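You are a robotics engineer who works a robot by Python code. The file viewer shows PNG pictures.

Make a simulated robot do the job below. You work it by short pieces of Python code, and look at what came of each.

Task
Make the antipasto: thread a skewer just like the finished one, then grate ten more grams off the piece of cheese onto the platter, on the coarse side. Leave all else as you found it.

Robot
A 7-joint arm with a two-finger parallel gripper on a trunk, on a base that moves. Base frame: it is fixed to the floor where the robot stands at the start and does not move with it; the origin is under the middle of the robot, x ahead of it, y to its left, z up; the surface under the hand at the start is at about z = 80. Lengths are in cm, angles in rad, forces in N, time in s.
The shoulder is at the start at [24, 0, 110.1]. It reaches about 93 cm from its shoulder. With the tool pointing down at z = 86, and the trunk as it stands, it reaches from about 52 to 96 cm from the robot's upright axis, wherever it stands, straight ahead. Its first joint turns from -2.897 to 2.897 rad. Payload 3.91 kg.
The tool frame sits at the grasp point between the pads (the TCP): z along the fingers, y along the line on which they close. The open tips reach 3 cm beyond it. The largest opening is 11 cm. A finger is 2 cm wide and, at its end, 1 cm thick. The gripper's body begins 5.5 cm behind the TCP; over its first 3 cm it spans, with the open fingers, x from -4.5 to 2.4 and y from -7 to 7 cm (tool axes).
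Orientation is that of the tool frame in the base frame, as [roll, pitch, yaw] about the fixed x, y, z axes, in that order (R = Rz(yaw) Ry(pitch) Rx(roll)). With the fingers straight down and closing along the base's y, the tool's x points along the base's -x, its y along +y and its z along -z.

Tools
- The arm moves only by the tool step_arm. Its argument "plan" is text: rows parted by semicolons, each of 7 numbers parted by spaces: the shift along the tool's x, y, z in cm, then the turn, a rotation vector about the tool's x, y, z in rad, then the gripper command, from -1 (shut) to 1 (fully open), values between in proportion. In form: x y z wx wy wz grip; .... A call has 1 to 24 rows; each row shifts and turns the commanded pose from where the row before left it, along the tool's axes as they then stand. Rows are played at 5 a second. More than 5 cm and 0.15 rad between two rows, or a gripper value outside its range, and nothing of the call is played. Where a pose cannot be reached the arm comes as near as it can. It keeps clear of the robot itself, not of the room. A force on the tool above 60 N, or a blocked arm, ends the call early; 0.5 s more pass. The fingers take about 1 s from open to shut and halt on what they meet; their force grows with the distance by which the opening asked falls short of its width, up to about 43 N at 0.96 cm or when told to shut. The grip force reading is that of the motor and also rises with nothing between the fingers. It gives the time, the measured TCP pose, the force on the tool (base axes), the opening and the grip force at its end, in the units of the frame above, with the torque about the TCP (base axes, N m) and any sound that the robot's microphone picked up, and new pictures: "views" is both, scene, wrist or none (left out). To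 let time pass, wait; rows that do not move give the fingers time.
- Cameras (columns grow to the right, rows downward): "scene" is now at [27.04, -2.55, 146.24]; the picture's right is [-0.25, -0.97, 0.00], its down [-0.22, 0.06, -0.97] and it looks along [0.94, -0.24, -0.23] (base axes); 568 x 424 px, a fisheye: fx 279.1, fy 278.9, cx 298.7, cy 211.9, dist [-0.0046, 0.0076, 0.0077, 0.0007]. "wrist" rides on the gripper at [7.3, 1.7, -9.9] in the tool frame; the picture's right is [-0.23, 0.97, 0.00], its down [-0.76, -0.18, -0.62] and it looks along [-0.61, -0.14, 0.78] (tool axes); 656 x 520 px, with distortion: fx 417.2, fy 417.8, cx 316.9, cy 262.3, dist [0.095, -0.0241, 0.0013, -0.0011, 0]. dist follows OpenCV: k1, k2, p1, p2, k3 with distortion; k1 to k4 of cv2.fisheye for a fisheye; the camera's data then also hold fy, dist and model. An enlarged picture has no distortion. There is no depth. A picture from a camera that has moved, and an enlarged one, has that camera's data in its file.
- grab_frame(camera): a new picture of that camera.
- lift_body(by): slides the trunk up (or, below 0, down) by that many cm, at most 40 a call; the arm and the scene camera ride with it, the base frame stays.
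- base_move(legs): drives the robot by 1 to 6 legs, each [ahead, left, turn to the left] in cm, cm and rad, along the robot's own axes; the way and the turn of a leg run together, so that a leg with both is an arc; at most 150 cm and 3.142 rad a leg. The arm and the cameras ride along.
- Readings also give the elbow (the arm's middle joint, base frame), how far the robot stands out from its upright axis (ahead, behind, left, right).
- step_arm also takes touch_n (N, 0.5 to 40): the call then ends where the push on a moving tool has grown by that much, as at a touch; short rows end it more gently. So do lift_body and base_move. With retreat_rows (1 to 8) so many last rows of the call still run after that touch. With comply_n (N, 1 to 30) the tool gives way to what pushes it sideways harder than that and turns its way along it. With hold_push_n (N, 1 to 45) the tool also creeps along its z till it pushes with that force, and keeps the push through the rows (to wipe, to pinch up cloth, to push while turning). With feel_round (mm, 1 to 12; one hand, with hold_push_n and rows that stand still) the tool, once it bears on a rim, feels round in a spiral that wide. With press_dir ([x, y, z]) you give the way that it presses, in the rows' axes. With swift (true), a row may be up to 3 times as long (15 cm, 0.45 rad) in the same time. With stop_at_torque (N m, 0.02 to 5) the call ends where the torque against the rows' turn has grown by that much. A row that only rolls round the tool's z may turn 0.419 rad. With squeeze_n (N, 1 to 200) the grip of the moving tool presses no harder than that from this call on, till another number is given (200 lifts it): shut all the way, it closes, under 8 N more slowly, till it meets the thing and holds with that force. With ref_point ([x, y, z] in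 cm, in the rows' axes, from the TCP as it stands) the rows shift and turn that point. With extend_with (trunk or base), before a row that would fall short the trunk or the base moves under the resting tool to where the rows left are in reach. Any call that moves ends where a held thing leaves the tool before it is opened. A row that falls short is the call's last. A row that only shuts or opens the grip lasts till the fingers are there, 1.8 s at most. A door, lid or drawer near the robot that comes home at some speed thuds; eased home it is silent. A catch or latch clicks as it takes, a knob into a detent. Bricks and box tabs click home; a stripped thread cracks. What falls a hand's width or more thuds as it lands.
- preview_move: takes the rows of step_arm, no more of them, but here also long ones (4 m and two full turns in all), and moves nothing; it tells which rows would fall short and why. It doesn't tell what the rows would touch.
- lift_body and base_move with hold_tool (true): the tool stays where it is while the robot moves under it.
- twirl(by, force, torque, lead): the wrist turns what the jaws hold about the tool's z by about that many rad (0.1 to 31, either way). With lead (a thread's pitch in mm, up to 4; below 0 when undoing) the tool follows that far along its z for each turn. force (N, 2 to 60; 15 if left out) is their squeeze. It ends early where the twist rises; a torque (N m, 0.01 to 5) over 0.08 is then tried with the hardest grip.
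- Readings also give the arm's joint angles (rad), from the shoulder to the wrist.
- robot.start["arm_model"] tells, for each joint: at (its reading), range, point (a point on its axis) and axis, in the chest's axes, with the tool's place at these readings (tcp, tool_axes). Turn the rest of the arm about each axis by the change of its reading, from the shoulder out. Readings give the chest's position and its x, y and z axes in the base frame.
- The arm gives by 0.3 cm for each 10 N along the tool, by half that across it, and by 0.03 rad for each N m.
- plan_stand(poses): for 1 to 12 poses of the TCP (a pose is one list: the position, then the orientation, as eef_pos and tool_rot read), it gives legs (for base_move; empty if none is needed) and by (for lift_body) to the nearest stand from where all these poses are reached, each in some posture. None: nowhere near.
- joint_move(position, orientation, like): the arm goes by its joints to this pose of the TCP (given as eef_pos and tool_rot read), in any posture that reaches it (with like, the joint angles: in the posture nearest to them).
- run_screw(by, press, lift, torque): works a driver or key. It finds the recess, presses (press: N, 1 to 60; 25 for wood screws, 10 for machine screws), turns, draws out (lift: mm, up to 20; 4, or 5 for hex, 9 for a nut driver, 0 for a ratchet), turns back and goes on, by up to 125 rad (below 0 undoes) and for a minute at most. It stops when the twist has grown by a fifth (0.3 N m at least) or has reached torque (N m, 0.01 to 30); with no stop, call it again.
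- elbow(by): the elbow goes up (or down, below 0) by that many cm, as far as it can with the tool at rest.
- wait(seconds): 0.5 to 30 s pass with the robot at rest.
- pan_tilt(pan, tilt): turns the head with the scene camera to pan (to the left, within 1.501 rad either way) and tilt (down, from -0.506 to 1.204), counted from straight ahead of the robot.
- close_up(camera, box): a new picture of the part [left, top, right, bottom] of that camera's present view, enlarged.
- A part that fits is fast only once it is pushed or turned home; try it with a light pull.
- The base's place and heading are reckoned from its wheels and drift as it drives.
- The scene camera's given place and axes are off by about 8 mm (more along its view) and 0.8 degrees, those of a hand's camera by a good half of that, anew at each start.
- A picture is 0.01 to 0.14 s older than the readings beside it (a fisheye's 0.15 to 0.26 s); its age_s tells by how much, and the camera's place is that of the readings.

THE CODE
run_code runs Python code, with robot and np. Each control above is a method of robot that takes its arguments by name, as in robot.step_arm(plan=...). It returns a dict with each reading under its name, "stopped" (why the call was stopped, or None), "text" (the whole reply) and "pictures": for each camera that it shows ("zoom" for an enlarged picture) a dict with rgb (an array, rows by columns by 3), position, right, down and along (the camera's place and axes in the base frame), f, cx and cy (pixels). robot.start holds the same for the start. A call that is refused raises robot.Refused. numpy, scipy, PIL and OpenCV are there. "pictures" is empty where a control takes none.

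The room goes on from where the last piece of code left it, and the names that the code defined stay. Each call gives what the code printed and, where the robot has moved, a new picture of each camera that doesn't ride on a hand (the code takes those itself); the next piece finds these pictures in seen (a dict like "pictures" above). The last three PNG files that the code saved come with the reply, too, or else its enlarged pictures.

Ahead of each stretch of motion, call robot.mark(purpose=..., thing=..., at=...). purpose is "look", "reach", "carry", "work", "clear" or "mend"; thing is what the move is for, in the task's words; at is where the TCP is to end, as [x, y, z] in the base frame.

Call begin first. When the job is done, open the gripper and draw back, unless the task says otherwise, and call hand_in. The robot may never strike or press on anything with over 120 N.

Request:
begin()

```text
The code runs in /workdir/runs/start0.
t: 0.0
eef_pos: [59.01, 22.59, 109.61]
tool_rot: [-3.141, -0.001, 3.141]
contact_force: [-0.1, 0.0, 1.1]
torque: [0.0, 0.02, 0.0]
finger_gap: 10.99
finger_force: 0.1
joint angles: [-1.518, 1.651, 1.08, 1.951, 1.295, 1.988, 2.63]
elbow: [29.03, 35.4, 114.56]
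trunk travel left (down, up): [-61.6, 6.7]
robot x, y, heading: [-0.19, -0.23, 0.0]
stands out: [64.0, 34.0, 42.1, 34.0]
chest position: [13.98, 0.07, 110.15]
chest axes: [[1.0, 0.0, 0.0], [0.0, 1.0, 0.0], [0.0, 0.0, 1.0]]
head pan, tilt: [-0.25, 0.229]
at 0 s; pictures: scene
```

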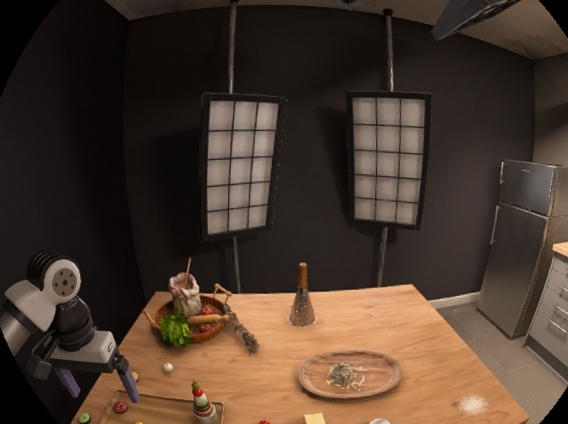

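```python
print(robot.start.keys())
print(robot.start['arm_model'])
robot.mark(purpose="look", thing="table", at=[59.01,22.59,109.61])
r=robot.pan_tilt(pan=-0.05, tilt=0.85)
print(r['text'])
p=r['pictures']['scene']
print({k:v for k,v in p.items() if k!='rgb'})
```

```text
dict_keys(['stopped', 'text', 't', 'eef_pos', 'tool_rot', 'contact_force', 'torque', 'finger_gap', 'finger_force', 'joint angles', 'elbow', 'trunk travel left (down, up)', 'robot x, y, heading', 'stands out', 'chest position', 'chest axes', 'head pan, tilt', 'pictures', 'arm_model'])
{'at': [-1.51896, 1.65091, 1.08123, 1.95093, 1.29573, 1.98828, 2.63056], 'range': [[-2.86234, 2.86234], [-1.15192, 2.16421], [-2.56563, 2.56563], [0.03491, 2.56563], [-2.86234, 2.86234], [-2.00713, 2.00713], [-3.00197, 3.00197]], 'point': [[10.0, 0.0, 10.0], [10.0, 0.0, 0.0], [10.56, 10.75, 0.86], [14.96, 35.54, 4.54], [25.47, 33.55, 10.08], [44.99, 22.61, 20.01], [44.99, 22.61, 13.01]], 'axis': [[0.0, 0.0, -1.0], [0.9987, -0.0518, 0.0], [0.0516, 0.9955, 0.0801], [0.4733, 0.0462, -0.8797], [0.7975, -0.4467, 0.4056], [0.4887, 0.8724, 0.0], [0.0002, -0.0001, -1.0]], 'slides': [False, False, False, False, False, False, False], 'tcp': [44.99, 22.61, -0.49], 'tool_axes': [[-1.0, -0.0004, -0.0002], [-0.0004, 1.0, -0.0001], [0.0002, -0.0001, -1.0]]}
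t: 1.4
eef_pos: [59.01, 22.59, 109.61]
tool_rot: [-3.141, -0.001, 3.141]
contact_force: [1.0, -1.0, 0.3]
torque: [0.02, -0.03, -0.02]
finger_gap: 10.99
finger_force: 0.1
joint angles: [-1.518, 1.651, 1.08, 1.951, 1.295, 1.988, 2.63]
elbow: [29.03, 35.4, 114.56]
trunk travel left (down, up): [-61.6, 6.7]
robot x, y, heading: [-0.19, -0.23, 0.0]
stands out: [64.0, 34.0, 42.1, 34.0]
chest position: [13.98, 0.07, 110.15]
chest axes: [[1.0, 0.0, 0.0], [0.0, 1.0, 0.0], [0.0, 0.0, 1.0]]
head pan, tilt: [-0.049, 0.852]
{'position': array([ 25.49,  -0.43, 140.17]), 'right': array([-0.0496, -0.9988,  0.    ]), 'down': array([-0.7514,  0.0373, -0.6588]), 'along': array([ 0.658 , -0.0327, -0.7523]), 'f': 279.1, 'cx': 298.7, 'cy': 211.9, 'fy': 278.9, 'dist': array([-0.0046,  0.0076,  0.0077,  0.0007]), 'model': 'fisheye', 'age_s': 0.245}
at 1 s; pictures: scene
```

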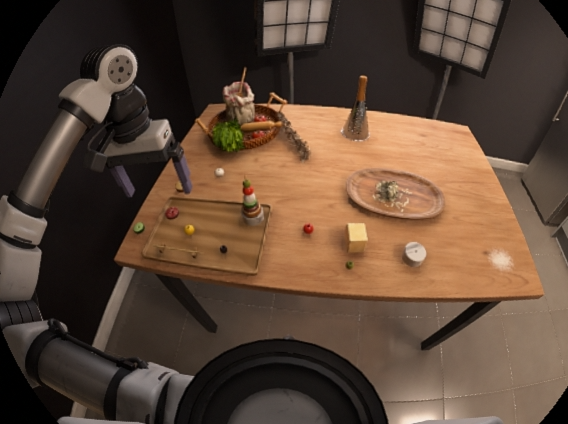

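```python
from PIL import Image
import cv2
def save(p,name,scale=1):
    im=Image.fromarray(p['rgb'].astype(np.uint8))
    if scale!=1: im=im.resize((int(im.width*scale),int(im.height*scale)),Image.LANCZOS)
    im.save(name)
def zoom(cam,box,name):
    r=robot.close_up(camera=cam,box=box)
    p=r['pictures']['zoom']; save(p,name)
    return p
Z={}
Z['tray']=zoom('scene',[120,160,290,287],'a.png')
Z['sk']=zoom('scene',[210,168,294,231],'b.png')
Z['ch']=zoom('scene',[290,160,460,287],'c.png')
print({k:v for k,v in Z['tray'].items() if k!='rgb'}, Z['tray']['rgb'].shape)
```

```text
{'position': array([ 25.49,  -0.43, 140.17]), 'right': array([-0.0496, -0.9988,  0.    ]), 'down': array([-0.7514,  0.0373, -0.6588]), 'along': array([ 0.658 , -0.0327, -0.7523]), 'f': 771.5, 'cx': 592.0, 'cy': 244.0, 'age_s': 0.245} (568, 568, 3)
at 1 s; pictures: a.png, b.png, c.png
```

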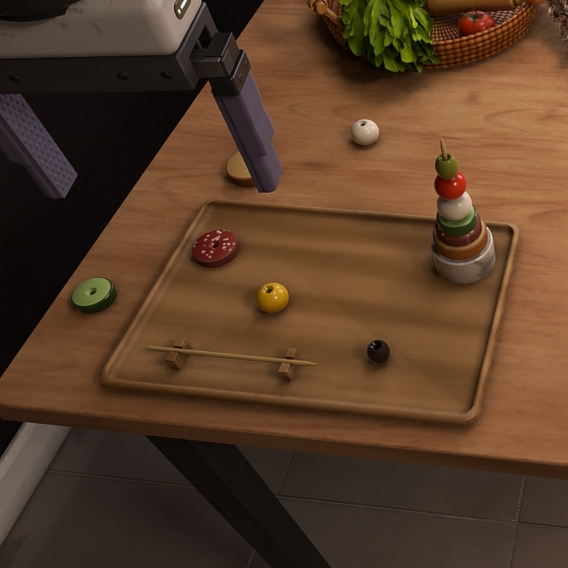

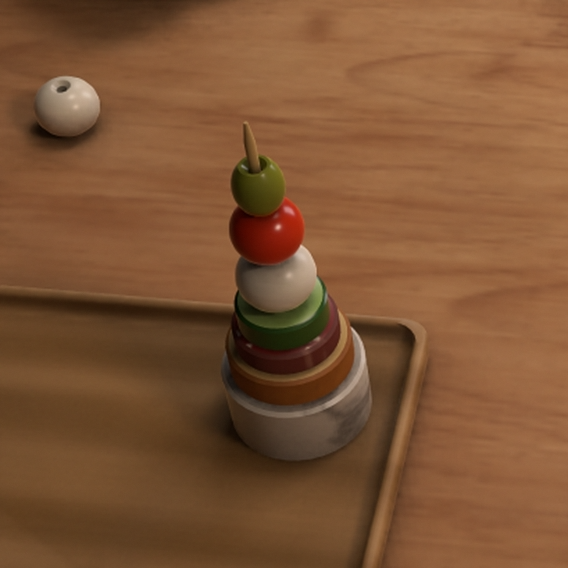

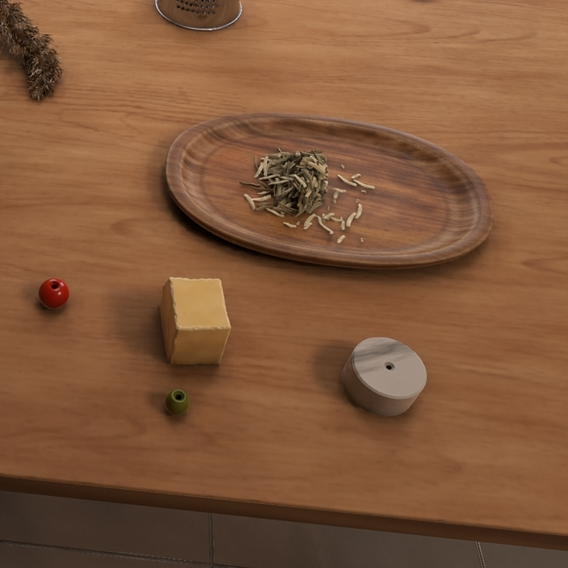

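```python
Z['gr']=zoom('scene',[320,70,395,145],'a.png')
Z['pl']=zoom('scene',[340,140,450,250],'b.png')
Z['all']=zoom('scene',[110,20,550,330],'c.png')
```

```text
at 1 s; pictures: a.png, b.png, c.png
```

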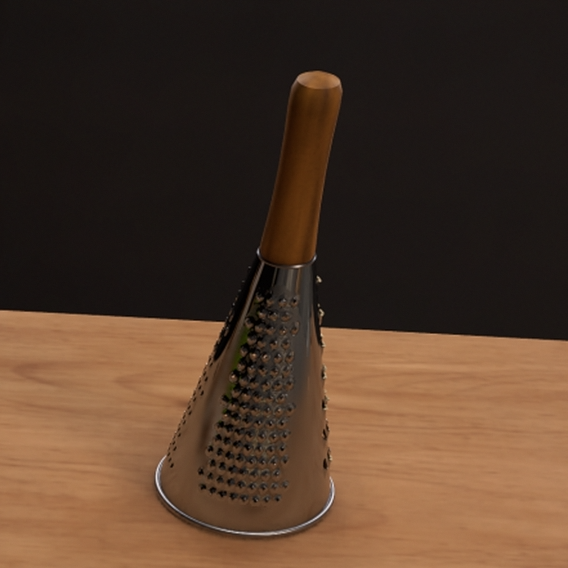

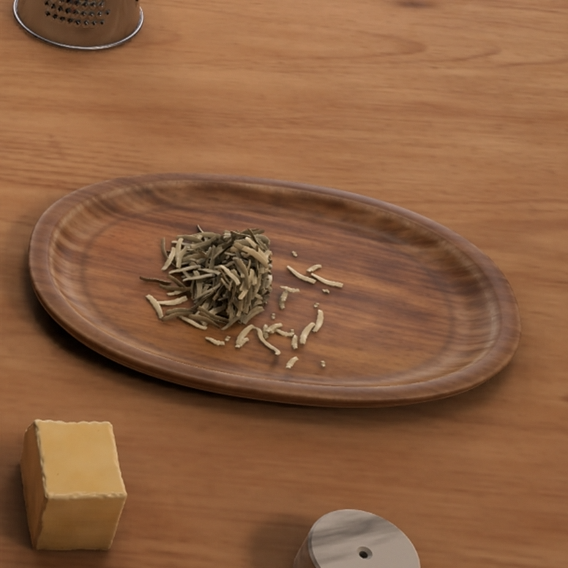

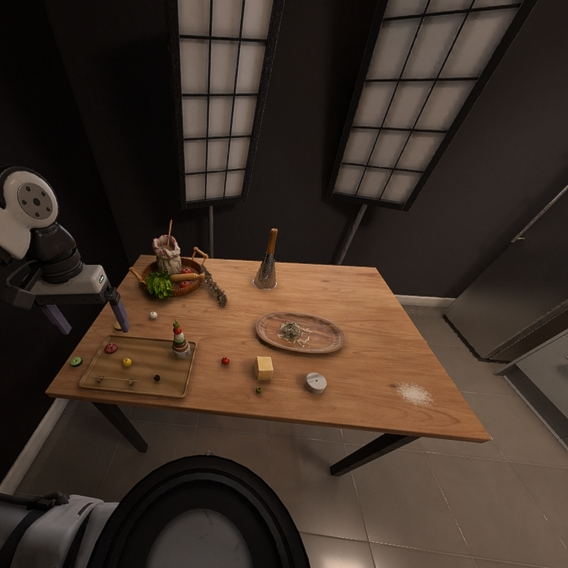

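```python
from scipy.spatial.transform import Rotation as Rot
np.set_printoptions(precision=3,suppress=True,linewidth=150)
def ray(p,u,v):
    K=np.array([[p['f'],0,p['cx']],[0,p.get('fy',p['f']),p['cy']],[0,0,1.]])
    pt=np.array([[[u,v]]],float)
    if p.get('model')=='fisheye':
        x,y=cv2.fisheye.undistortPoints(pt,K,np.array(p['dist'],float))[0,0]
    elif 'dist' in p:
        x,y=cv2.undistortPoints(pt,K,np.array(p['dist'],float))[0,0]
    else:
        x,y=(u-p['cx'])/p['f'],(v-p['cy'])/p.get('fy',p['f'])
    d=x*np.array(p['right'])+y*np.array(p['down'])+np.array(p['along'])
    return np.array(p['position'],float),d/np.linalg.norm(d)
def onz(p,u,v,z):
    o,d=ray(p,u,v); return o+d*(z-o[2])/d[2]
def proj(p,X):
    X=np.atleast_2d(np.array(X,float))-p['position']
    c=np.stack([X@p['right'],X@p['down'],X@p['along']],1)
    K=np.array([[p['f'],0,p['cx']],[0,p.get('fy',p['f']),p['cy']],[0,0,1.]])
    if p.get('model')=='fisheye':
        uv,_=cv2.fisheye.projectPoints(c[None],np.zeros(3),np.zeros(3),K,np.array(p['dist'],float)); return uv[0].squeeze()
    uv,_=cv2.projectPoints(c,np.zeros(3),np.zeros(3),K,np.array(p.get('dist',np.zeros(5)),float)); return uv[:,0].squeeze()
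def tri(rays):
    A=np.zeros((3,3));b=np.zeros(3)
    for o,d in rays:
        M=np.eye(3)-np.outer(d,d);A+=M;b+=M@o
    X=np.linalg.solve(A,b)
    return X,[float(np.linalg.norm(np.cross(X-o,d))) for o,d in rays]
for n,(k,u,v,z) in dict(cuc=('tray',93,291,81),sal=('tray',215,244,81.5),bread=('tray',245,165,81),moz=('tray',365,132,81.3),skL=('tray',147,348,82.5),skR=('tray',316,364,82.5),tom=('ch',54,293,81.3),oli=('ch',177,402,81),hold=('ch',389,366,83),cheese=('ch',200,302,85),plat=('ch',328,190,81),grater=('gr',245,490,80),fin=('sk',298,405,80.5)).items():
    print(n,onz(Z[k],u,v,z))
w=robot.grab_frame(camera='wrist')['pictures']['wrist']; save(w,'a.png',1.5)
W0=w
print({k:v for k,v in w.items() if k!='rgb'})
```

```text
cuc [73.599 45.535 81.   ]
sal [78.696 35.083 81.5  ]
bread [90.916 35.228 81.   ]
moz [95.568 22.499 81.3  ]
skL [65.622 37.173 82.5  ]
skR [63.196 21.863 82.5  ]
tom [70.806 -5.298 81.3  ]
oli [ 59.127 -14.703  81.   ]
hold [ 60.484 -32.4    83.   ]
cheese [ 66.372 -17.376  85.   ]
plat [ 83.037 -34.602  81.   ]
grater [118.541 -28.077  80.   ]
fin [76.194 10.029 80.5  ]
{'position': array([ 51.6 ,  24.25, 119.46]), 'right': array([ 0.227,  0.974, -0.002]), 'down': array([ 0.762, -0.176,  0.624]), 'along': array([ 0.607, -0.143, -0.782]), 'f': 417.2, 'cx': 316.9, 'cy': 262.3, 'fy': 417.8, 'dist': array([ 0.095, -0.024,  0.001, -0.001,  0.   ]), 'model': 'radial', 'age_s': 0.025}
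at 1 s; pictures: a.png
```

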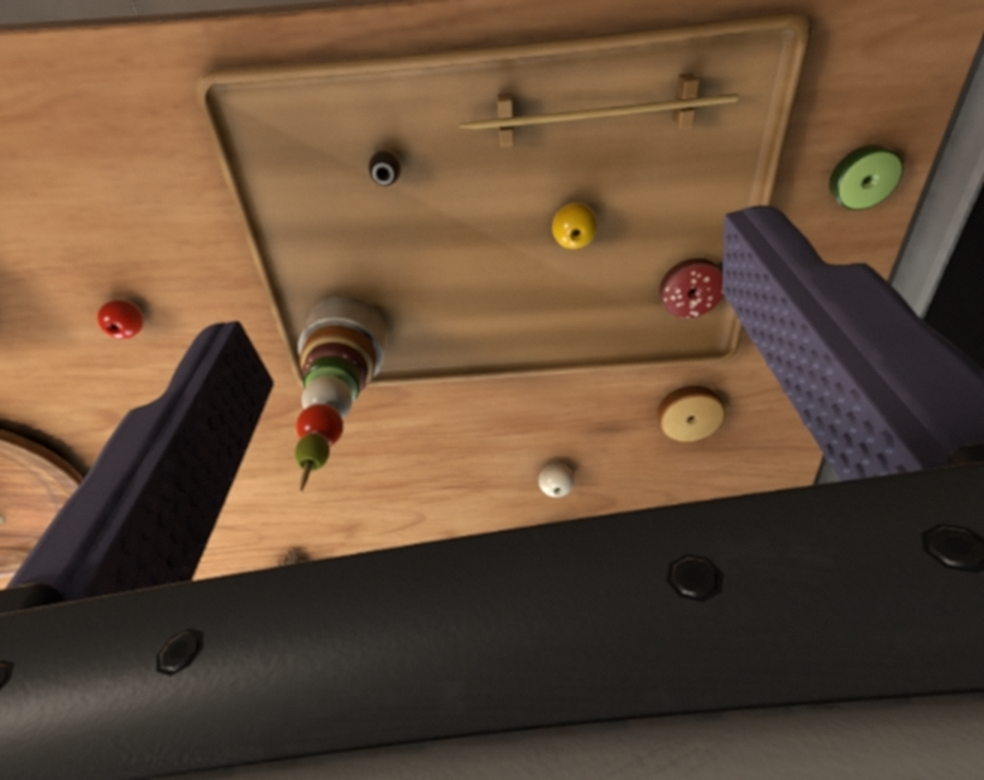

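```python
Z['w_sk']=zoom('wrist',[295,0,505,166],'a.png')
Z['w_r']=zoom('wrist',[340,80,620,345],'b.png')
Z['w_l']=zoom('wrist',[50,90,290,340],'c.png')
for k in ['w_sk','w_r','w_l']: print({a:v for a,v in Z[k].items() if a!='rgb'}, Z[k]['rgb'].shape)
```

```text
{'position': array([ 51.6 ,  24.25, 119.46]), 'right': array([ 0.227,  0.974, -0.002]), 'down': array([ 0.762, -0.176,  0.624]), 'along': array([ 0.607, -0.143, -0.782]), 'f': 1327.1, 'cx': 69.1, 'cy': 815.1, 'age_s': 0.025} (521, 656, 3)
{'position': array([ 51.6 ,  24.25, 119.46]), 'right': array([ 0.227,  0.974, -0.002]), 'down': array([ 0.762, -0.176,  0.624]), 'along': array([ 0.607, -0.143, -0.782]), 'f': 830.9, 'cx': 14.6, 'cy': 357.2, 'age_s': 0.025} (521, 656, 3)
{'position': array([ 51.6 ,  24.25, 119.46]), 'right': array([ 0.227,  0.974, -0.002]), 'down': array([ 0.762, -0.176,  0.624]), 'along': array([ 0.607, -0.143, -0.782]), 'f': 880.1, 'cx': 627.7, 'cy': 357.9, 'age_s': 0.025} (521, 656, 3)
at 1 s; pictures: a.png, b.png, c.png
```

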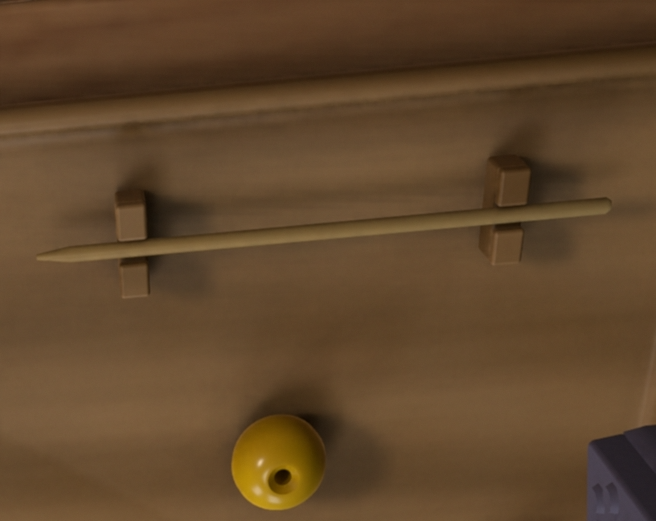

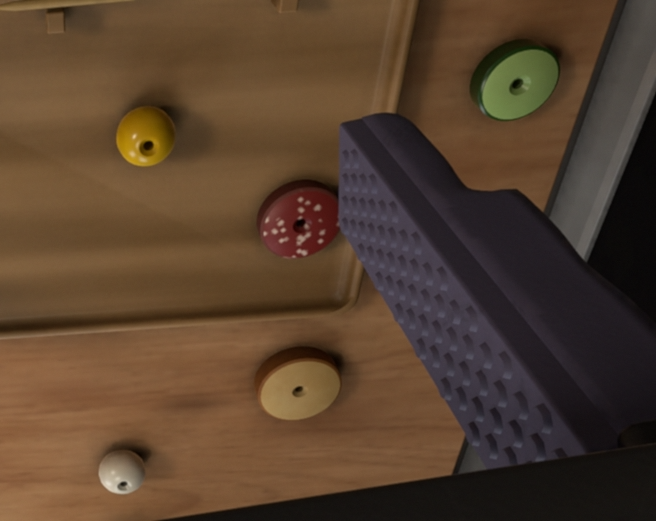

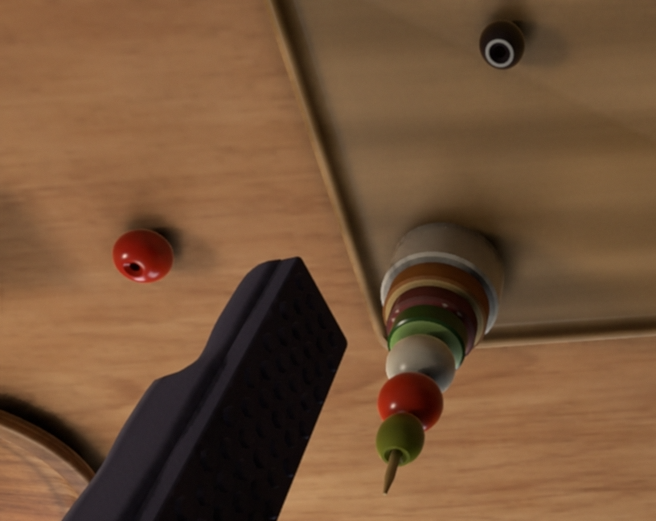

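```python
Z['s1']=zoom('scene',[125,195,205,275],'a.png')
Z['s2']=zoom('scene',[335,210,435,285],'b.png')
Z['s3']=zoom('scene',[165,155,245,235],'c.png')
```

```text
at 1 s; pictures: a.png, b.png, c.png
```

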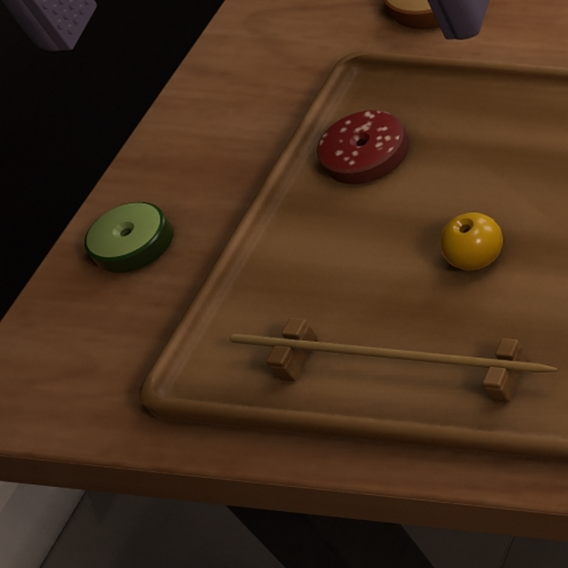

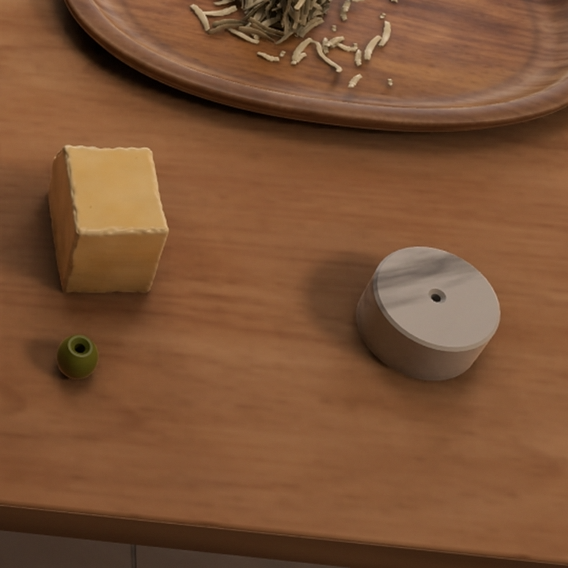

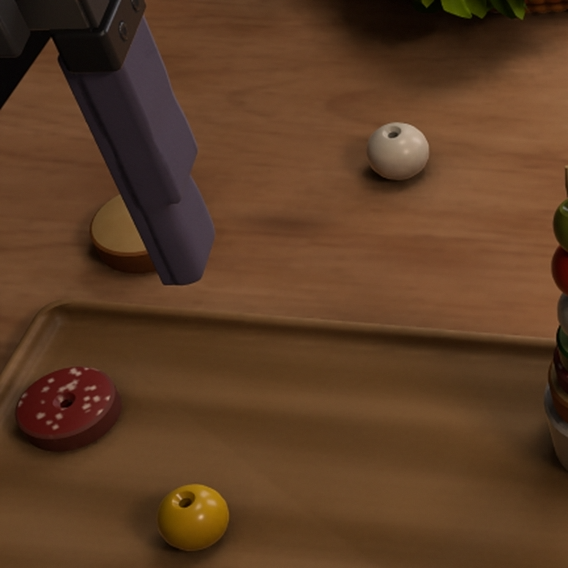

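```python
pairs=dict(
 cuc=[('s1',125,229),('w_r',518,85)],
 sal=[('s1',361,139),('w_r',300,225)],
 yel=[('s1',464,225),('w_sk',281,480)],
 moz=[('s3',392,131),('w_r',123,487)],
 skB=[('s1',231,339),('w_sk',611,205)],
 skT=[('s1',556,369),('w_sk',37,257)],
 finT=[('sk',246,123),('w_l',385,492)],
 tom=[('ch',54.5,285),('w_l',133,268)],
 blk=[('tray',376,345),('w_l',500,52)],
)
for n,l in pairs.items():
    print(n,*tri([ray(Z[k],u,v) for k,u,v in l]))
```

```text
cuc [67.144 39.785 88.74 ] [0.2325742624874956, 0.23257426248750163]
sal [73.057 32.056 86.895] [0.6557175298504098, 0.6557175298504305]
yel [67.704 25.943 86.906] [0.5296623896455368, 0.529662389645536]
moz [92.101 21.797 84.165] [1.0565510164587568, 1.0565510164587804]
skB [62.312 34.319 87.024] [0.16731088442042666, 0.16731088442042005]
skT [61.13  20.995 85.144] [0.3542795181051194, 0.35427951810508906]
finT [73.895  9.688 97.44 ] [0.8092159751299883, 0.8092159751299884]
tom [69.413 -5.014 83.315] [0.6157035005038456, 0.6157035005038383]
blk [62.638 16.297 85.158] [0.4743984085735583, 0.47439840857355225]
at 1 s; pictures: none, as the robot has not moved
```

```python
zs=dict(cuc=81,sal=81.5,yel=83,moz=82.5,skB=82.5,skT=82.5,finT=96,tom=82.5,blk=82.5)
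for n,l in pairs.items():
    print(n,*[onz(Z[k],u,v,zs[n]) for k,u,v in l])
print('bread',onz(Z['w_r'],298,391,81.2))
```

```text
cuc [73.573 45.621 81.   ] [70.88  43.928 81.   ]
sal [78.64  35.087 81.5  ] [75.87  33.714 81.5  ]
yel [71.379 27.647 83.   ] [69.094 26.471 83.   ]
moz [95.772 22.599 82.5  ] [92.386 21.914 82.5  ]
skB [65.568 37.142 82.5  ] [63.678 35.864 82.5  ]
skT [63.184 21.835 82.5  ] [61.551 20.985 82.5  ]
finT [76.793 10.048 96.   ] [74.173  9.27  96.   ]
tom [70.795 -5.311 82.5  ] [69.174 -5.171 82.5  ]
blk [64.933 16.889 82.5  ] [63.049 15.999 82.5  ]
bread [87.75 33.46 81.2 ]
at 1 s; pictures: none, as the robot has not moved
```

```python
from scipy.optimize import least_squares
from scipy.spatial.transform import Slerp
AM=robot.start['arm_model']
q0=np.array(AM['at']);QR=np.array(AM['range']);PT=np.array(AM['point']);AX=np.array(AM['axis']);AX/=np.linalg.norm(AX,axis=1)[:,None]
def fk(q,chest,Rc=np.eye(3)):
    R=np.eye(3);t=np.zeros(3);pts=[]
    for i in range(7):
        pts.append(R@PT[i]+t)
        Ri=Rot.from_rotvec(AX[i]*(q[i]-q0[i])).as_matrix()
        t=t+R@(PT[i]-Ri@PT[i]);R=R@Ri
    return chest+Rc@(R@np.array(AM['tcp'])+t),Rc@R@np.array(AM['tool_axes']).T,chest+np.array(pts)@Rc.T
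def ik(P,R,qs,chest,Rc=np.eye(3),w=0.02):
    def f(q):
        p,r,_=fk(q,chest,Rc)
        return np.r_[p-P,30*Rot.from_matrix(r@R.T).as_rotvec(),w*(q-qs)]
    s=least_squares(f,np.clip(qs,QR[:,0]+1e-3,QR[:,1]-1e-3),bounds=(QR[:,0],QR[:,1]))
    return s.x,np.linalg.norm(s.fun[:6])
S=dict(r)
def upd(r):
    global S
    S=r; return r
def pose(r=None):
    r=r or S
    return np.array(r['eef_pos'],float),Rot.from_euler('xyz',r['tool_rot']).as_matrix()
def Rt(az,tilt):
    """tool leans toward azimuth az (deg) by tilt (deg); camera on the side opposite to az"""
    a=np.radians(az);t=np.radians(tilt);h=np.array([np.cos(a),np.sin(a),0]);up=np.array([0,0,1.])
    z=np.sin(t)*h-np.cos(t)*up; x=-np.cos(t)*h-np.sin(t)*up
    return np.stack([x,np.cross(z,x),z],1)
def eul(R): return [float(a) for a in Rot.from_matrix(R).as_euler('xyz')]
def rows_from(P,R,seq):
    out=[]
    for p,r,g in seq:
        out.append(np.r_[R.T@(np.array(p)-P),Rot.from_matrix(R.T@r).as_rotvec(),g]);P,R=np.array(p,float),r
    return out
def txt(rows): return ';'.join(' '.join('%.4f'%v for v in r) for r in rows)
def prev(seq):
    P,R=pose(); print(robot.preview_move(plan=txt(rows_from(P,R,[(s[0],s[1],1) for s in seq])))['text'])
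chest=np.array(S['chest position'])
# option A: camera on the blunt side
RA1=Rt(82-180,-45); RA2=Rt(-60,45)
prev([([62,24,92],RA1),([62.5,27,84],RA1),([62,24,100],RA1),([60,-5,104],Rt(-80,0)),([59,-31,95],RA2),([59,-31,89],RA2)])
RB1=Rt(82,30); RB2=Rt(100,-60)
prev([([62,24,92],RB1),([62.5,27,84],RB1),([62,24,100],RB1),([60,-5,104],Rt(90,-15)),([59,-31,95],RB2),([59,-31,89],RB2)])
rng=np.random.default_rng(0)
def sols(P,R,n=25,ch=None):
    ch=chest if ch is None else ch
    o=[]
    for i in range(n):
        q,e=ik(np.array(P,float),R,rng.uniform(QR[:,0],QR[:,1]),ch)
        if e<0.05:o.append(np.r_[q,fk(q,ch)[2][3]])
    o=np.array(o); 
    return o[np.argsort(o[:,0])] if len(o) else o
print(sols([62.5,27,84],RA1)); print(sols([59,-31,89],RA2))
```

```text
would fall short: row 1, 2, 3, 4, 5 (row 1: joint 6, 7 at its end (1 is at the shoulder); short by 13.3 cm and 1.379 rad; another posture of the arm reaches the last pose; with extend_with the robot looks for a place from which the rows are in reach)
every row is in reach
[[ -2.325  -0.698   1.702   2.155  -2.061   1.341  -0.321  42.611 -14.642  82.86 ]
 [ -1.473   1.217   1.723   2.155  -0.469  -2.007   1.209  30.718  33.161  97.193]
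 [ -1.473   1.217   1.723   2.155  -0.469  -2.007   1.209  30.719  33.161  97.193]
 [ -1.257   0.361   1.052   2.154  -2.673   2.007  -0.969  31.322  12.783  77.093]
 [ -0.974   2.164   2.432   2.154   2.002   1.209  -2.649  43.495  24.701 128.062]
 [ -0.555   0.206   0.243   2.154   0.679  -1.875   2.39   33.528   4.998  75.613]
 [ -0.189   0.203  -0.155   2.154   0.735  -1.827   2.449  34.341   2.617  75.59 ]
 [ -0.005   0.213  -0.356   2.154  -2.378   1.801  -0.663  34.798   1.363  75.66 ]
 [  0.32    0.258  -0.72    2.154  -2.319   1.738  -0.6    35.869  -1.411  76.022]
 [  0.426   0.287  -0.844   2.154  -2.293   1.708  -0.573  36.383  -2.661  76.283]
 [  0.501   1.984  -2.207   2.155  -2.327   0.065   0.849  54.997 -13.692 122.675]
 [  0.66    1.724  -1.999   2.155  -1.794   0.347   0.146  54.235 -19.335 114.2  ]
 [  0.663   1.716  -1.994   2.154   1.349  -0.356  -3.002  54.19  -19.46  113.924]
 [  0.708   1.608  -1.927   2.155  -1.797   0.47    0.076  53.493 -20.841 110.253]
 [  0.824   1.111  -1.671   2.154   1.231  -0.961   3.002  48.354 -21.119  93.865]
 [  0.835   0.963  -1.596   2.155  -1.959   1.101  -0.201  46.383 -19.431  89.508]
 [  2.052  -0.287  -2.297   2.154   0.553  -1.962   2.26   32.064   9.873  76.285]]
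[[ -2.014  -0.23    2.566   2.358  -0.25   -1.842   0.372  30.479  -9.109  75.772]
 [ -0.601   0.681   1.396   2.358  -0.649  -1.505  -0.301  45.037  10.281  82.57 ]
 [ -0.595   1.511   1.759   2.357   2.369   0.941   2.179  55.659  17.302 107.354]
 [ -0.512   0.491   1.239   2.357   2.573   1.618   3.002  41.295   5.965  78.945]
 [ -0.512   0.491   1.239   2.357   2.573   1.618   3.002  41.295   5.965  78.945]
 [ -0.5     1.854   1.919   2.358  -0.67   -0.703  -1.327  56.192  13.898 119.068]
 [ -0.334   2.164   2.134   2.358  -0.384  -0.525  -1.847  54.15    7.367 128.721]
 [ -0.334   2.164   2.134   2.357   2.757   0.525   1.295  54.15    7.363 128.722]
 [ -0.203   0.286   0.855   2.357  -0.45   -1.732   0.065  36.646  -0.038  76.27 ]
 [  0.032   0.233   0.594   2.357   2.738   1.765  -3.002  35.056  -2.26   75.796]
 [  0.045   0.231   0.58    2.357   2.74    1.767  -2.999  34.985  -2.36   75.78 ]
 [  0.626   0.196  -0.04    2.357   2.818   1.811  -2.878  32.541  -5.932  75.524]
 [  1.51    2.164  -2.134   2.357   0.778  -1.102   2.236  28.834 -30.594 128.71 ]
 [  1.51    2.164  -2.134   2.357   0.778  -1.102   2.236  28.834 -30.594 128.71 ]
 [  1.52    2.15   -2.122   2.357  -2.364   1.114  -0.919  28.552 -30.876 128.308]
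 [  1.522   2.148  -2.12    2.357  -2.365   1.116  -0.921  28.512 -30.915 128.252]
 [  1.802   1.307  -1.678   2.357   0.519  -1.672   1.514  19.469 -34.469 100.404]
 [  1.809   0.861  -1.494   2.357   0.251  -1.842   1.093  20.91  -27.447  86.876]
 [  1.817   1.057  -1.58    2.357   0.379  -1.781   1.285  19.755 -31.168  92.413]
 [  2.503  -1.152  -1.523   2.357  -0.766  -1.195  -0.667  52.442  16.791  95.365]]
at 1 s; pictures: scene
```

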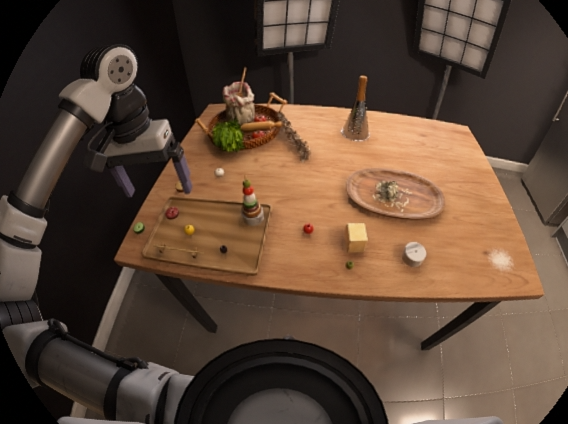

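```python
Z['hand']=zoom('scene',[75,95,205,215],'a.png')
Z['wf1']=zoom('wrist',[440,100,620,260],'b.png')
Z['wf2']=zoom('wrist',[60,180,220,330],'c.png')
```

```text
at 1 s; pictures: a.png, b.png, c.png
```

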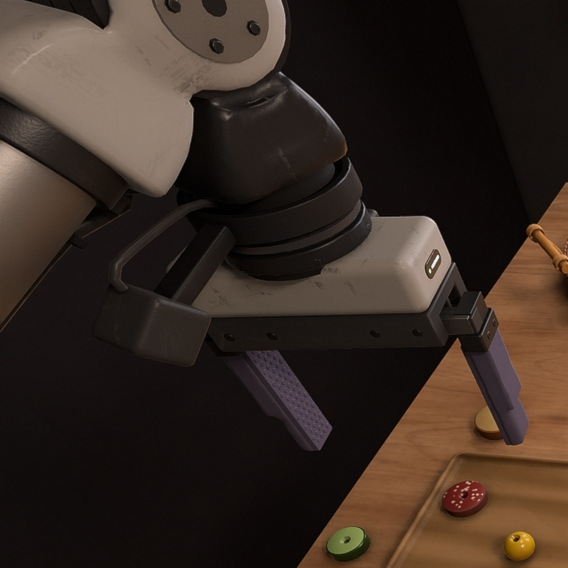

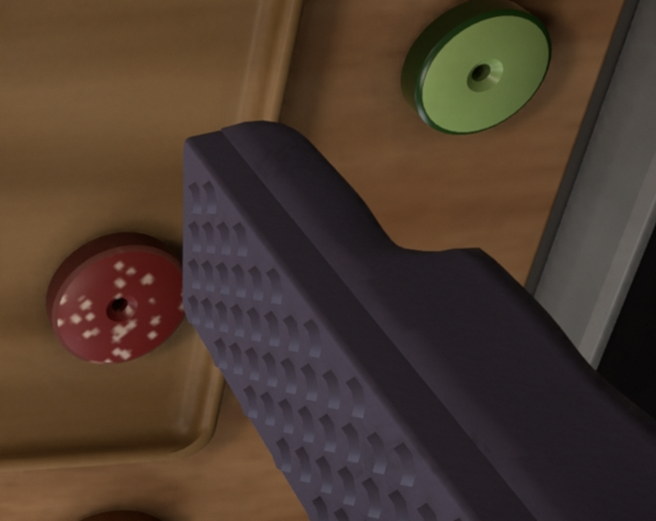

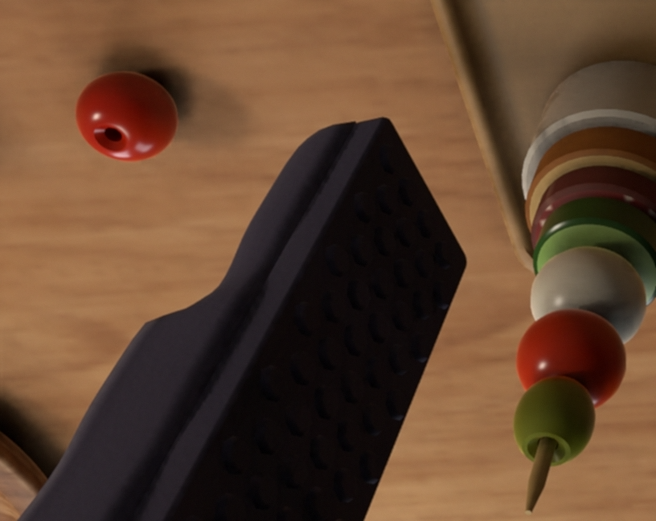

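```python
P,R=pose()
for k in Z: Z[k]['tcp']=(P.copy(),R.copy())
W0['tcp']=(P.copy(),R.copy())
for s,k in [(1,'wf1'),(-1,'wf2')]:
    for x in (1,-1):
        X=P+R@np.array([x,5.5*s,3]); print(s,x,proj(Z[k],X),proj(Z['hand'],X))
print(R.T@(W0['position']-P),R.T@W0['right'],R.T@W0['down'],R.T@W0['along'])
def smooth(way,g0=None,vmax=4.0,wmax=0.13,start=None,blend=True):
    """way: list of (P,R,g). Returns a list of poses with eased speed and rounded corners."""
    P,R=start or pose()
    g0=GR if g0 is None else g0
    Ps=[P]+[np.array(w[0],float) for w in way];Rs=[R]+[w[1] for w in way];Gs=[g0]+[w[2] for w in way]
    L=[0]
    for i in range(len(way)):
        L.append(L[-1]+max(np.linalg.norm(Ps[i+1]-Ps[i])/vmax,Rot.from_matrix(Rs[i].T@Rs[i+1]).magnitude()/wmax,1e-3))
    L=np.array(L);n=int(np.ceil(L[-1]+1.0)) if L[-1]>1 else 1+(L[-1]>0.5)
    v=np.ones(n)
    if n>2: v[0]=v[-1]=0.5
    s=np.cumsum(v)/v.sum()*L[-1];s[-1]=L[-1]
    sl=Slerp(L,Rot.from_matrix(np.array(Rs)));Ps=np.array(Ps)
    at=lambda t:np.array([np.interp(t,L,Ps[:,j]) for j in range(3)])
    out=[]
    for t in s:
        h=min(0.8,t,L[-1]-t) if blend else 0
        p=np.mean([at(t+d) for d in np.linspace(-h,h,7)],0)
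        out.append((p,sl(min(t,L[-1])).as_matrix(),float(np.interp(t,L,Gs))))
    return out
GR=1.0
def gap(cm): return cm/11*2-1
def brief(r):
    print('t',r['t'],'pos',r['eef_pos'],'rot',r['tool_rot'],'F',r['contact_force'],'T',r['torque'],'gap',r['finger_gap'],r['finger_force'],'stop',r['stopped']);print('  q',r['joint angles'],'elbow',r['elbow'],'chest',r['chest position'])
    for l in r['text'].split('\n'):
        if l.split(':')[0] not in ('t','eef_pos','tool_rot','contact_force','torque','finger_gap','finger_force','joint angles','elbow','trunk travel left (down, up)','robot x, y, heading','stands out','chest position','chest axes','head pan, tilt'): print('  >',l)
def play(seq,quiet=False,**kw):
    global GR
    kw.setdefault('views','none')
    while seq:
        n=len(seq) if len(seq)<=24 else (len(seq)+1)//2 if len(seq)<=48 else 24
        part,seq=seq[:n],seq[n:]
        P,R=pose()
        r=upd(robot.step_arm(plan=txt(rows_from(P,R,part)),**kw));GR=part[-1][2]
        if r['stopped']: break
    if not quiet: brief(r)
    return r
def go(way,vmax=4.0,wmax=0.13,**kw): return play(smooth(way,vmax=vmax,wmax=wmax),**kw)
def check(way):
    seq=smooth(way);q=np.array(S['joint angles']);ch=np.array(S['chest position']);Rc=np.array(S['chest axes']).T
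    prev(way);print(len(seq),'rows')
def shot(cam,box,key,name=None):
    p=robot.close_up(camera=cam,box=[int(round(b)) for b in box])['pictures']['zoom'] if box is not None else robot.grab_frame(camera=cam)['pictures'][cam]
    p['tcp']=pose();p['cam']=cam;Z[key]=p
    if name: save(p,name)
    return p
RB1=Rt(82,30)
bdir=np.array([np.cos(np.radians(82)),np.sin(np.radians(82)),0])
G=np.array([63.7,35.9,82.5])-6*bdir
way=[(G-RB1[:,2]*9.5,RB1,gap(4))]
check(way);print(way[0][0])
```

```text
1 1 [182.064 134.59 ] [338.572 474.063]
1 -1 [180.092 311.764] [350.692 450.985]
-1 1 [394.335 102.954] [518.974 467.63 ]
-1 -1 [475.741 254.432] [525.987 444.902]
[ 7.421  1.65  -9.844] [-0.226  0.974  0.001] [-0.761 -0.176 -0.624] [-0.608 -0.142  0.781]
every row is in reach
13 rows
[62.204 25.255 90.727]
at 1 s; pictures: scene
```

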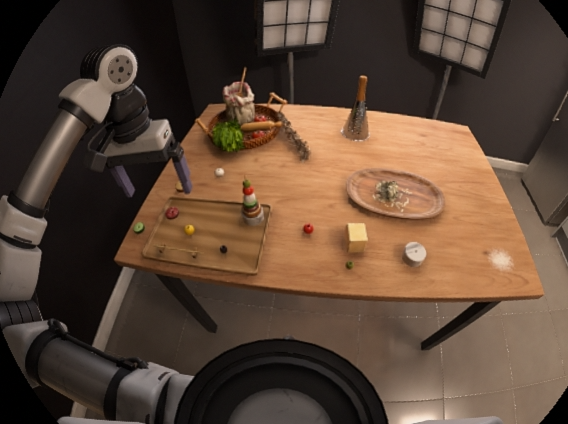

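```python
robot.mark(purpose="reach",thing="skewer",at=list(way[0][0]))
r=go(way)
shot('wrist',None,'w1','a.png')
shot('wrist',[160,20,480,340],'w1z','b.png')
shot('scene',[110,130,290,290],'s1z','c.png');
```

```text
t 4.5 pos [62.34, 25.34, 90.66] rot [3.14, 0.524, -1.709] F [-0.1, -0.1, 0.5] T [0.01, 0.04, 0.02] gap 4.0 0.1 stop None
  q [-1.459, 1.726, 1.7, 2.171, 1.953, 1.667, 0.99] elbow [31.36, 34.99, 115.15] chest [13.99, 0.07, 110.11]
  > joints allow a turn about the tool's z of: [2.094, -4.189]
at 4 s; pictures: scene, a.png, b.png, c.png
```

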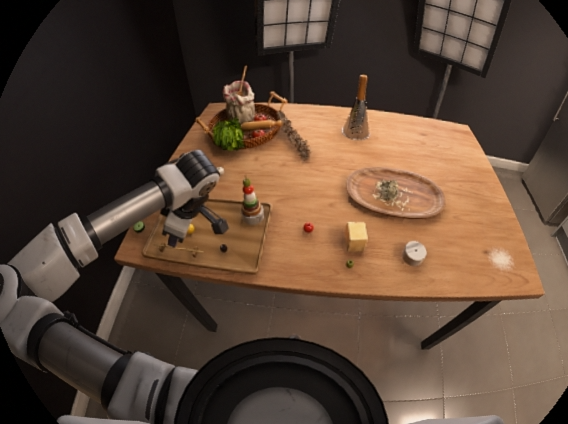

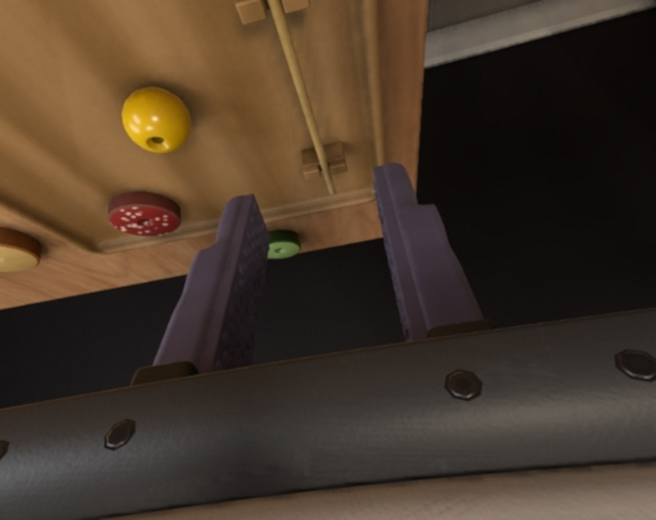

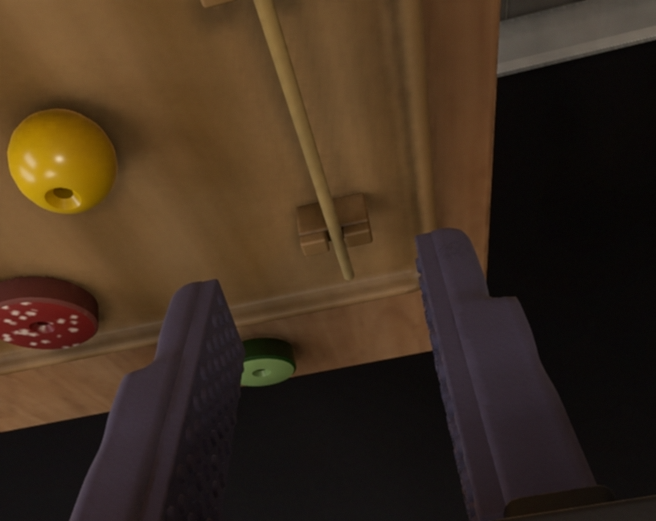

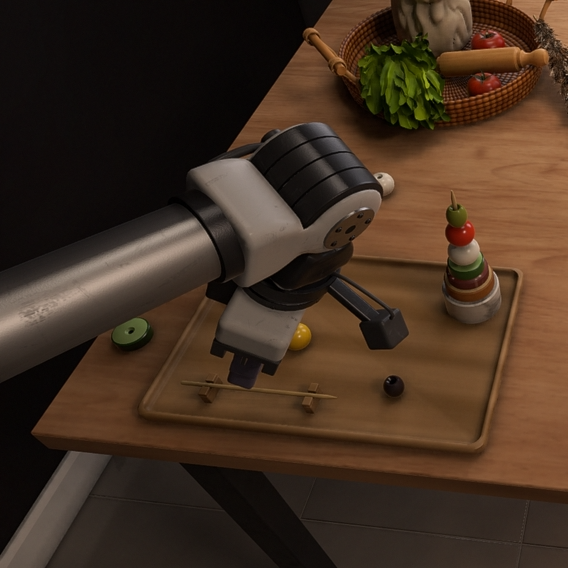

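```python
shot('wrist',[0,70,210,290],'w1l','a.png')
shot('wrist',[220,120,400,270],'w1m','b.png')
shot('wrist',[200,0,400,160],'w1t','c.png')
print({a:v for a,v in Z['s1z'].items() if a not in('rgb','tcp')})
P,R=pose();p=Z['w1'];print(R.T@(p['position']-P),R.T@p['right'],R.T@p['down'],R.T@p['along'])
```

```text
{'position': array([ 25.5 ,  -0.43, 140.13]), 'right': array([-0.05 , -0.999,  0.   ]), 'down': array([-0.751,  0.037, -0.659]), 'along': array([ 0.658, -0.033, -0.752]), 'f': 709.6, 'cx': 589.8, 'cy': 290.0, 'age_s': 0.215, 'cam': 'scene'}
[  7.49    1.869 -10.031] [-0.228  0.974 -0.001] [-0.762 -0.179 -0.622] [-0.606 -0.141  0.783]
at 4 s; pictures: a.png, b.png, c.png
```

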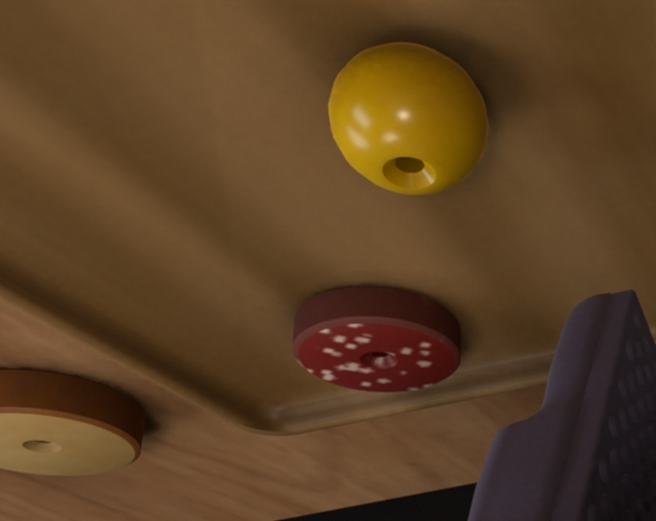

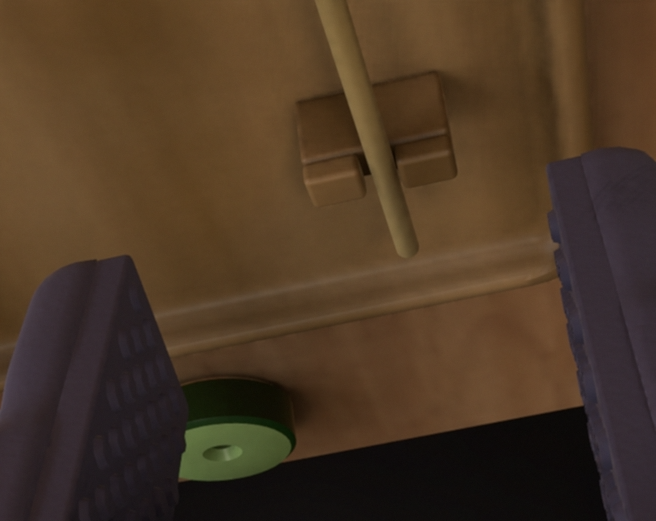

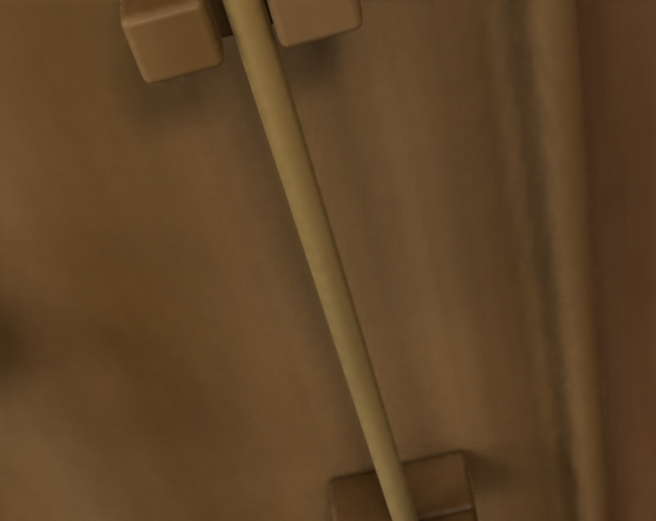

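```python
for k in Z:
    if 'cam' not in Z[k]: Z[k]['cam']='wrist' if k.startswith('w') else 'scene'
def orth(M):
    U,_,V=np.linalg.svd(M);return U@V
def camR(p): return orth(np.stack([p['right'],p['down'],p['along']],1))
TC=np.array([7.3,1.7,-9.9])
RC=orth(sum(Z[k]['tcp'][1].T@camR(Z[k]) for k in ['w_r','w1']))
def toolof(p):
    R=camR(p)@RC.T;return p['position']-R@TC,R
CAL=dict(wrist=np.zeros(6),scene=np.zeros(6))
def cor(p,d=None):
    if isinstance(p,str):p=Z[p]
    d=CAL[p['cam']] if d is None else d
    Rc=camR(p);q=dict(p);q['position']=p['position']+Rc@d[:3];R2=Rc@Rot.from_rotvec(d[3:]).as_matrix()
    q['right'],q['down'],q['along']=R2.T;return q
OBS=dict(
 cuc=[('s1',124,230),('wf1',485,76),('w1m',222,454)],
 sal=[('s1',360,140),('wf1',121,308),('w1l',378,360)],
 bread=[('w_r',299.5,391.5),('w1l',42,446)],
 yel=[('s1',463,224),('w_sk',282,482),('w1l',409,173)],
 moz=[('s3',392,131),('w_r',123,487)],
 skB=[('s1',231,339),('w_sk',610,205.5),('w1m',407,250)],
 skT=[('s1',556,369),('w_sk',37,257)],
 finT=[('sk',246,123),('wf2',530,511)],
 tom=[('ch',54.5,285),('wf2',110,137)],
 blk=[('tray',376,345),('w_l',500,52)],
 b1=[('w_sk',493,264),('w1m',314,206)],
 b2=[('w_sk',122,297),('w1t',146,83)],
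)
OBS['b1']=[('w_sk',521,262),('w1m',314,206)]
OBS['b2']=[('w_sk',149,295),('w1t',146,83)]
FOBS=[('wf1',1,1,10.99,184,139),('wf1',-1,1,10.99,183,314),('wf2',1,-1,10.99,387,116),('wf2',-1,-1,10.99,467,263),('w1m',1,1,4.0,548,163),('w1m',1,-1,4.0,131,254),('w1m',-1,-1,4.0,188,408),('hand',1,1,10.99,322,450),('hand',-1,1,10.99,333,429)]
def bundle(names=None,verbose=True):
    names=names or list(OBS)
    X0=np.array([tri([ray(cor(k),u,v) for k,u,v in OBS[n]])[0] for n in names])
    def f(x):
        D=dict(wrist=x[:6],scene=x[6:12]);hw,tz=x[12:14];X=x[14:].reshape(-1,3);res=[];C={}
        def c(k):
            if k not in C:C[k]=cor(k,D[Z[k]['cam']])
            return C[k]
        for n,Xi in zip(names,X):
            for k,u,v in OBS[n]:
                p=c(k);dep=(Xi-p['position'])@p['along'];sig=0.05 if p['cam']=='wrist' else 0.15
                res+=list((proj(p,Xi)-[u,v])/p['f']*dep/sig)
        for k,sx,sy,g,u,v in FOBS:
            p=c(k);P,R=toolof(Z[k]) if p['cam']=='wrist' else Z[k]['tcp']
            Xi=P+R@np.array([sx*hw,sy*g/2,tz]);dep=(Xi-p['position'])@p['along'];sig=0.03 if p['cam']=='wrist' else 0.2
            res+=list((proj(p,Xi)-[u,v])/p['f']*dep/sig)
        return np.r_[res,x[:3]/0.35,x[3:6]/0.007,x[6:9]/0.7,x[9:12]/0.012,(hw-1)/0.05,(tz-3)/0.05]
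    s=least_squares(f,np.r_[CAL['wrist'],CAL['scene'],1,3,X0.ravel()])
    CAL['wrist']=s.x[:6];CAL['scene']=s.x[6:12]
    PTS.update(zip(names,s.x[14:].reshape(-1,3)))
    if verbose:
        print('cost',s.cost,len(s.fun));print(s.x[:3],np.degrees(s.x[3:6]));print(s.x[6:9],np.degrees(s.x[9:12]),s.x[12:14]);print(np.round(s.fun,1))
        for n in names:print(n,PTS[n])
PTS={}
bundle()
print(np.linalg.norm(PTS['skB']-PTS['skT']))
for u,v in [(244,5),(318,260),(385,460)]: print(onz(cor('w1t'),u,v,PTS['skB'][2]))
```

```text
cost 12.67457337275148 88
[-0.055 -0.195  0.146] [-0.088  0.035  0.169]
[0.526 0.37  1.025] [-1.021 -0.21  -0.403] [0.965 2.968]
[-0.3  0.2 -0.1  0.1  0.  -0.  -0.7  0.1 -0.1  0.  -0.1 -0.   0.4 -0.9 -0.7  0.4 -0.2  0.2  0.  -0.6 -0.6  0.3 -0.   0.3  0.   0.1  0.6 -0.3  0.3
  0.3  0.5 -0.2  0.3 -0.4  0.1 -0.1 -0.   0.5  0.   0.2  0.1 -0.2  0.  -0.1 -0.1  0.1 -0.   0.   0.1  0.6  0.5 -0.3  0.2  0.7  0.7 -0.4  0.1  0.3
 -0.1 -0.4 -0.6 -0.4 -0.3 -0.4 -2.3  0.7  1.  -0.6  1.5  0.6  0.2 -0.   0.6 -0.5 -0.2 -0.6  0.4 -0.2  0.1  0.4  0.8  0.5  1.5 -1.5 -0.3 -0.6 -0.7
 -0.6]
cuc [70.843 43.864 81.129]
sal [75.618 33.659 81.782]
bread [87.476 33.455 81.374]
yel [68.95  26.468 83.195]
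moz [92.836 21.839 81.939]
skB [63.833 35.958 81.994]
skT [61.589 20.987 82.107]
finT [73.971  9.377 96.03 ]
tom [69.314 -5.487 81.867]
blk [62.958 16.065 82.529]
b1 [64.703 33.597 82.168]
b2 [63.227 23.718 82.321]
15.138927272275263
[62.055 23.59  81.994]
[62.623 27.046 81.994]
[63.166 31.167 81.994]
at 4 s; pictures: none, as the robot has not moved
```

```python
_pose0=pose
def pose(r=None):
    ps=[robot.grab_frame(camera='wrist')['pictures']['wrist']]
    return toolof(ps[0])
print(pose()[0],_pose0()[0])
RB1=Rt(81.6,30)
bdir=np.array([np.cos(np.radians(81.6)),np.sin(np.radians(81.6)),0])
G=np.array([63.85,35.96,82.04])-6*bdir
Pg=G-RB1[:,2]*2.3
robot.mark(purpose="reach",thing="skewer",at=list(Pg))
r=go([(Pg,RB1,gap(2.2))],vmax=2.5)
print(Pg,pose()[0])
shot('wrist',[200,0,460,330],'w2','a.png')
r=play([(Pg,RB1,-1)])
print(pose()[0])
shot('wrist',[200,0,460,330],'w3','b.png');
```

```text
[62.136 25.131 90.665] [62.34 25.34 90.66]
t 6.3 pos [62.89, 29.06, 84.18] rot [-3.14, 0.524, -1.718] F [0.0, 0.1, 0.2] T [-0.02, 0.0, 0.0] gap 2.1 0.0 stop None
  q [-1.478, 1.646, 1.84, 2.077, 2.107, 1.546, 1.049] elbow [30.79, 35.69, 111.78] chest [13.98, 0.07, 110.12]
  > joints allow a turn about the tool's z of: [2.094, -4.538]
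[62.806 28.887 84.032] [62.677 29.05  84.309]
t 6.8 pos [62.98, 28.92, 84.0] rot [-3.14, 0.524, -1.718] F [-2.0, 1.4, 3.4] T [0.09, 0.02, 0.01] gap 0.27 43.0 stop None
  q [-1.471, 1.642, 1.843, 2.072, 2.108, 1.546, 1.047] elbow [30.92, 35.58, 112.01] chest [13.94, 0.06, 110.14]
  > joints allow a turn about the tool's z of: [2.094, -4.538]
[62.947 28.903 84.044]
at 7 s; pictures: scene, a.png, b.png
```

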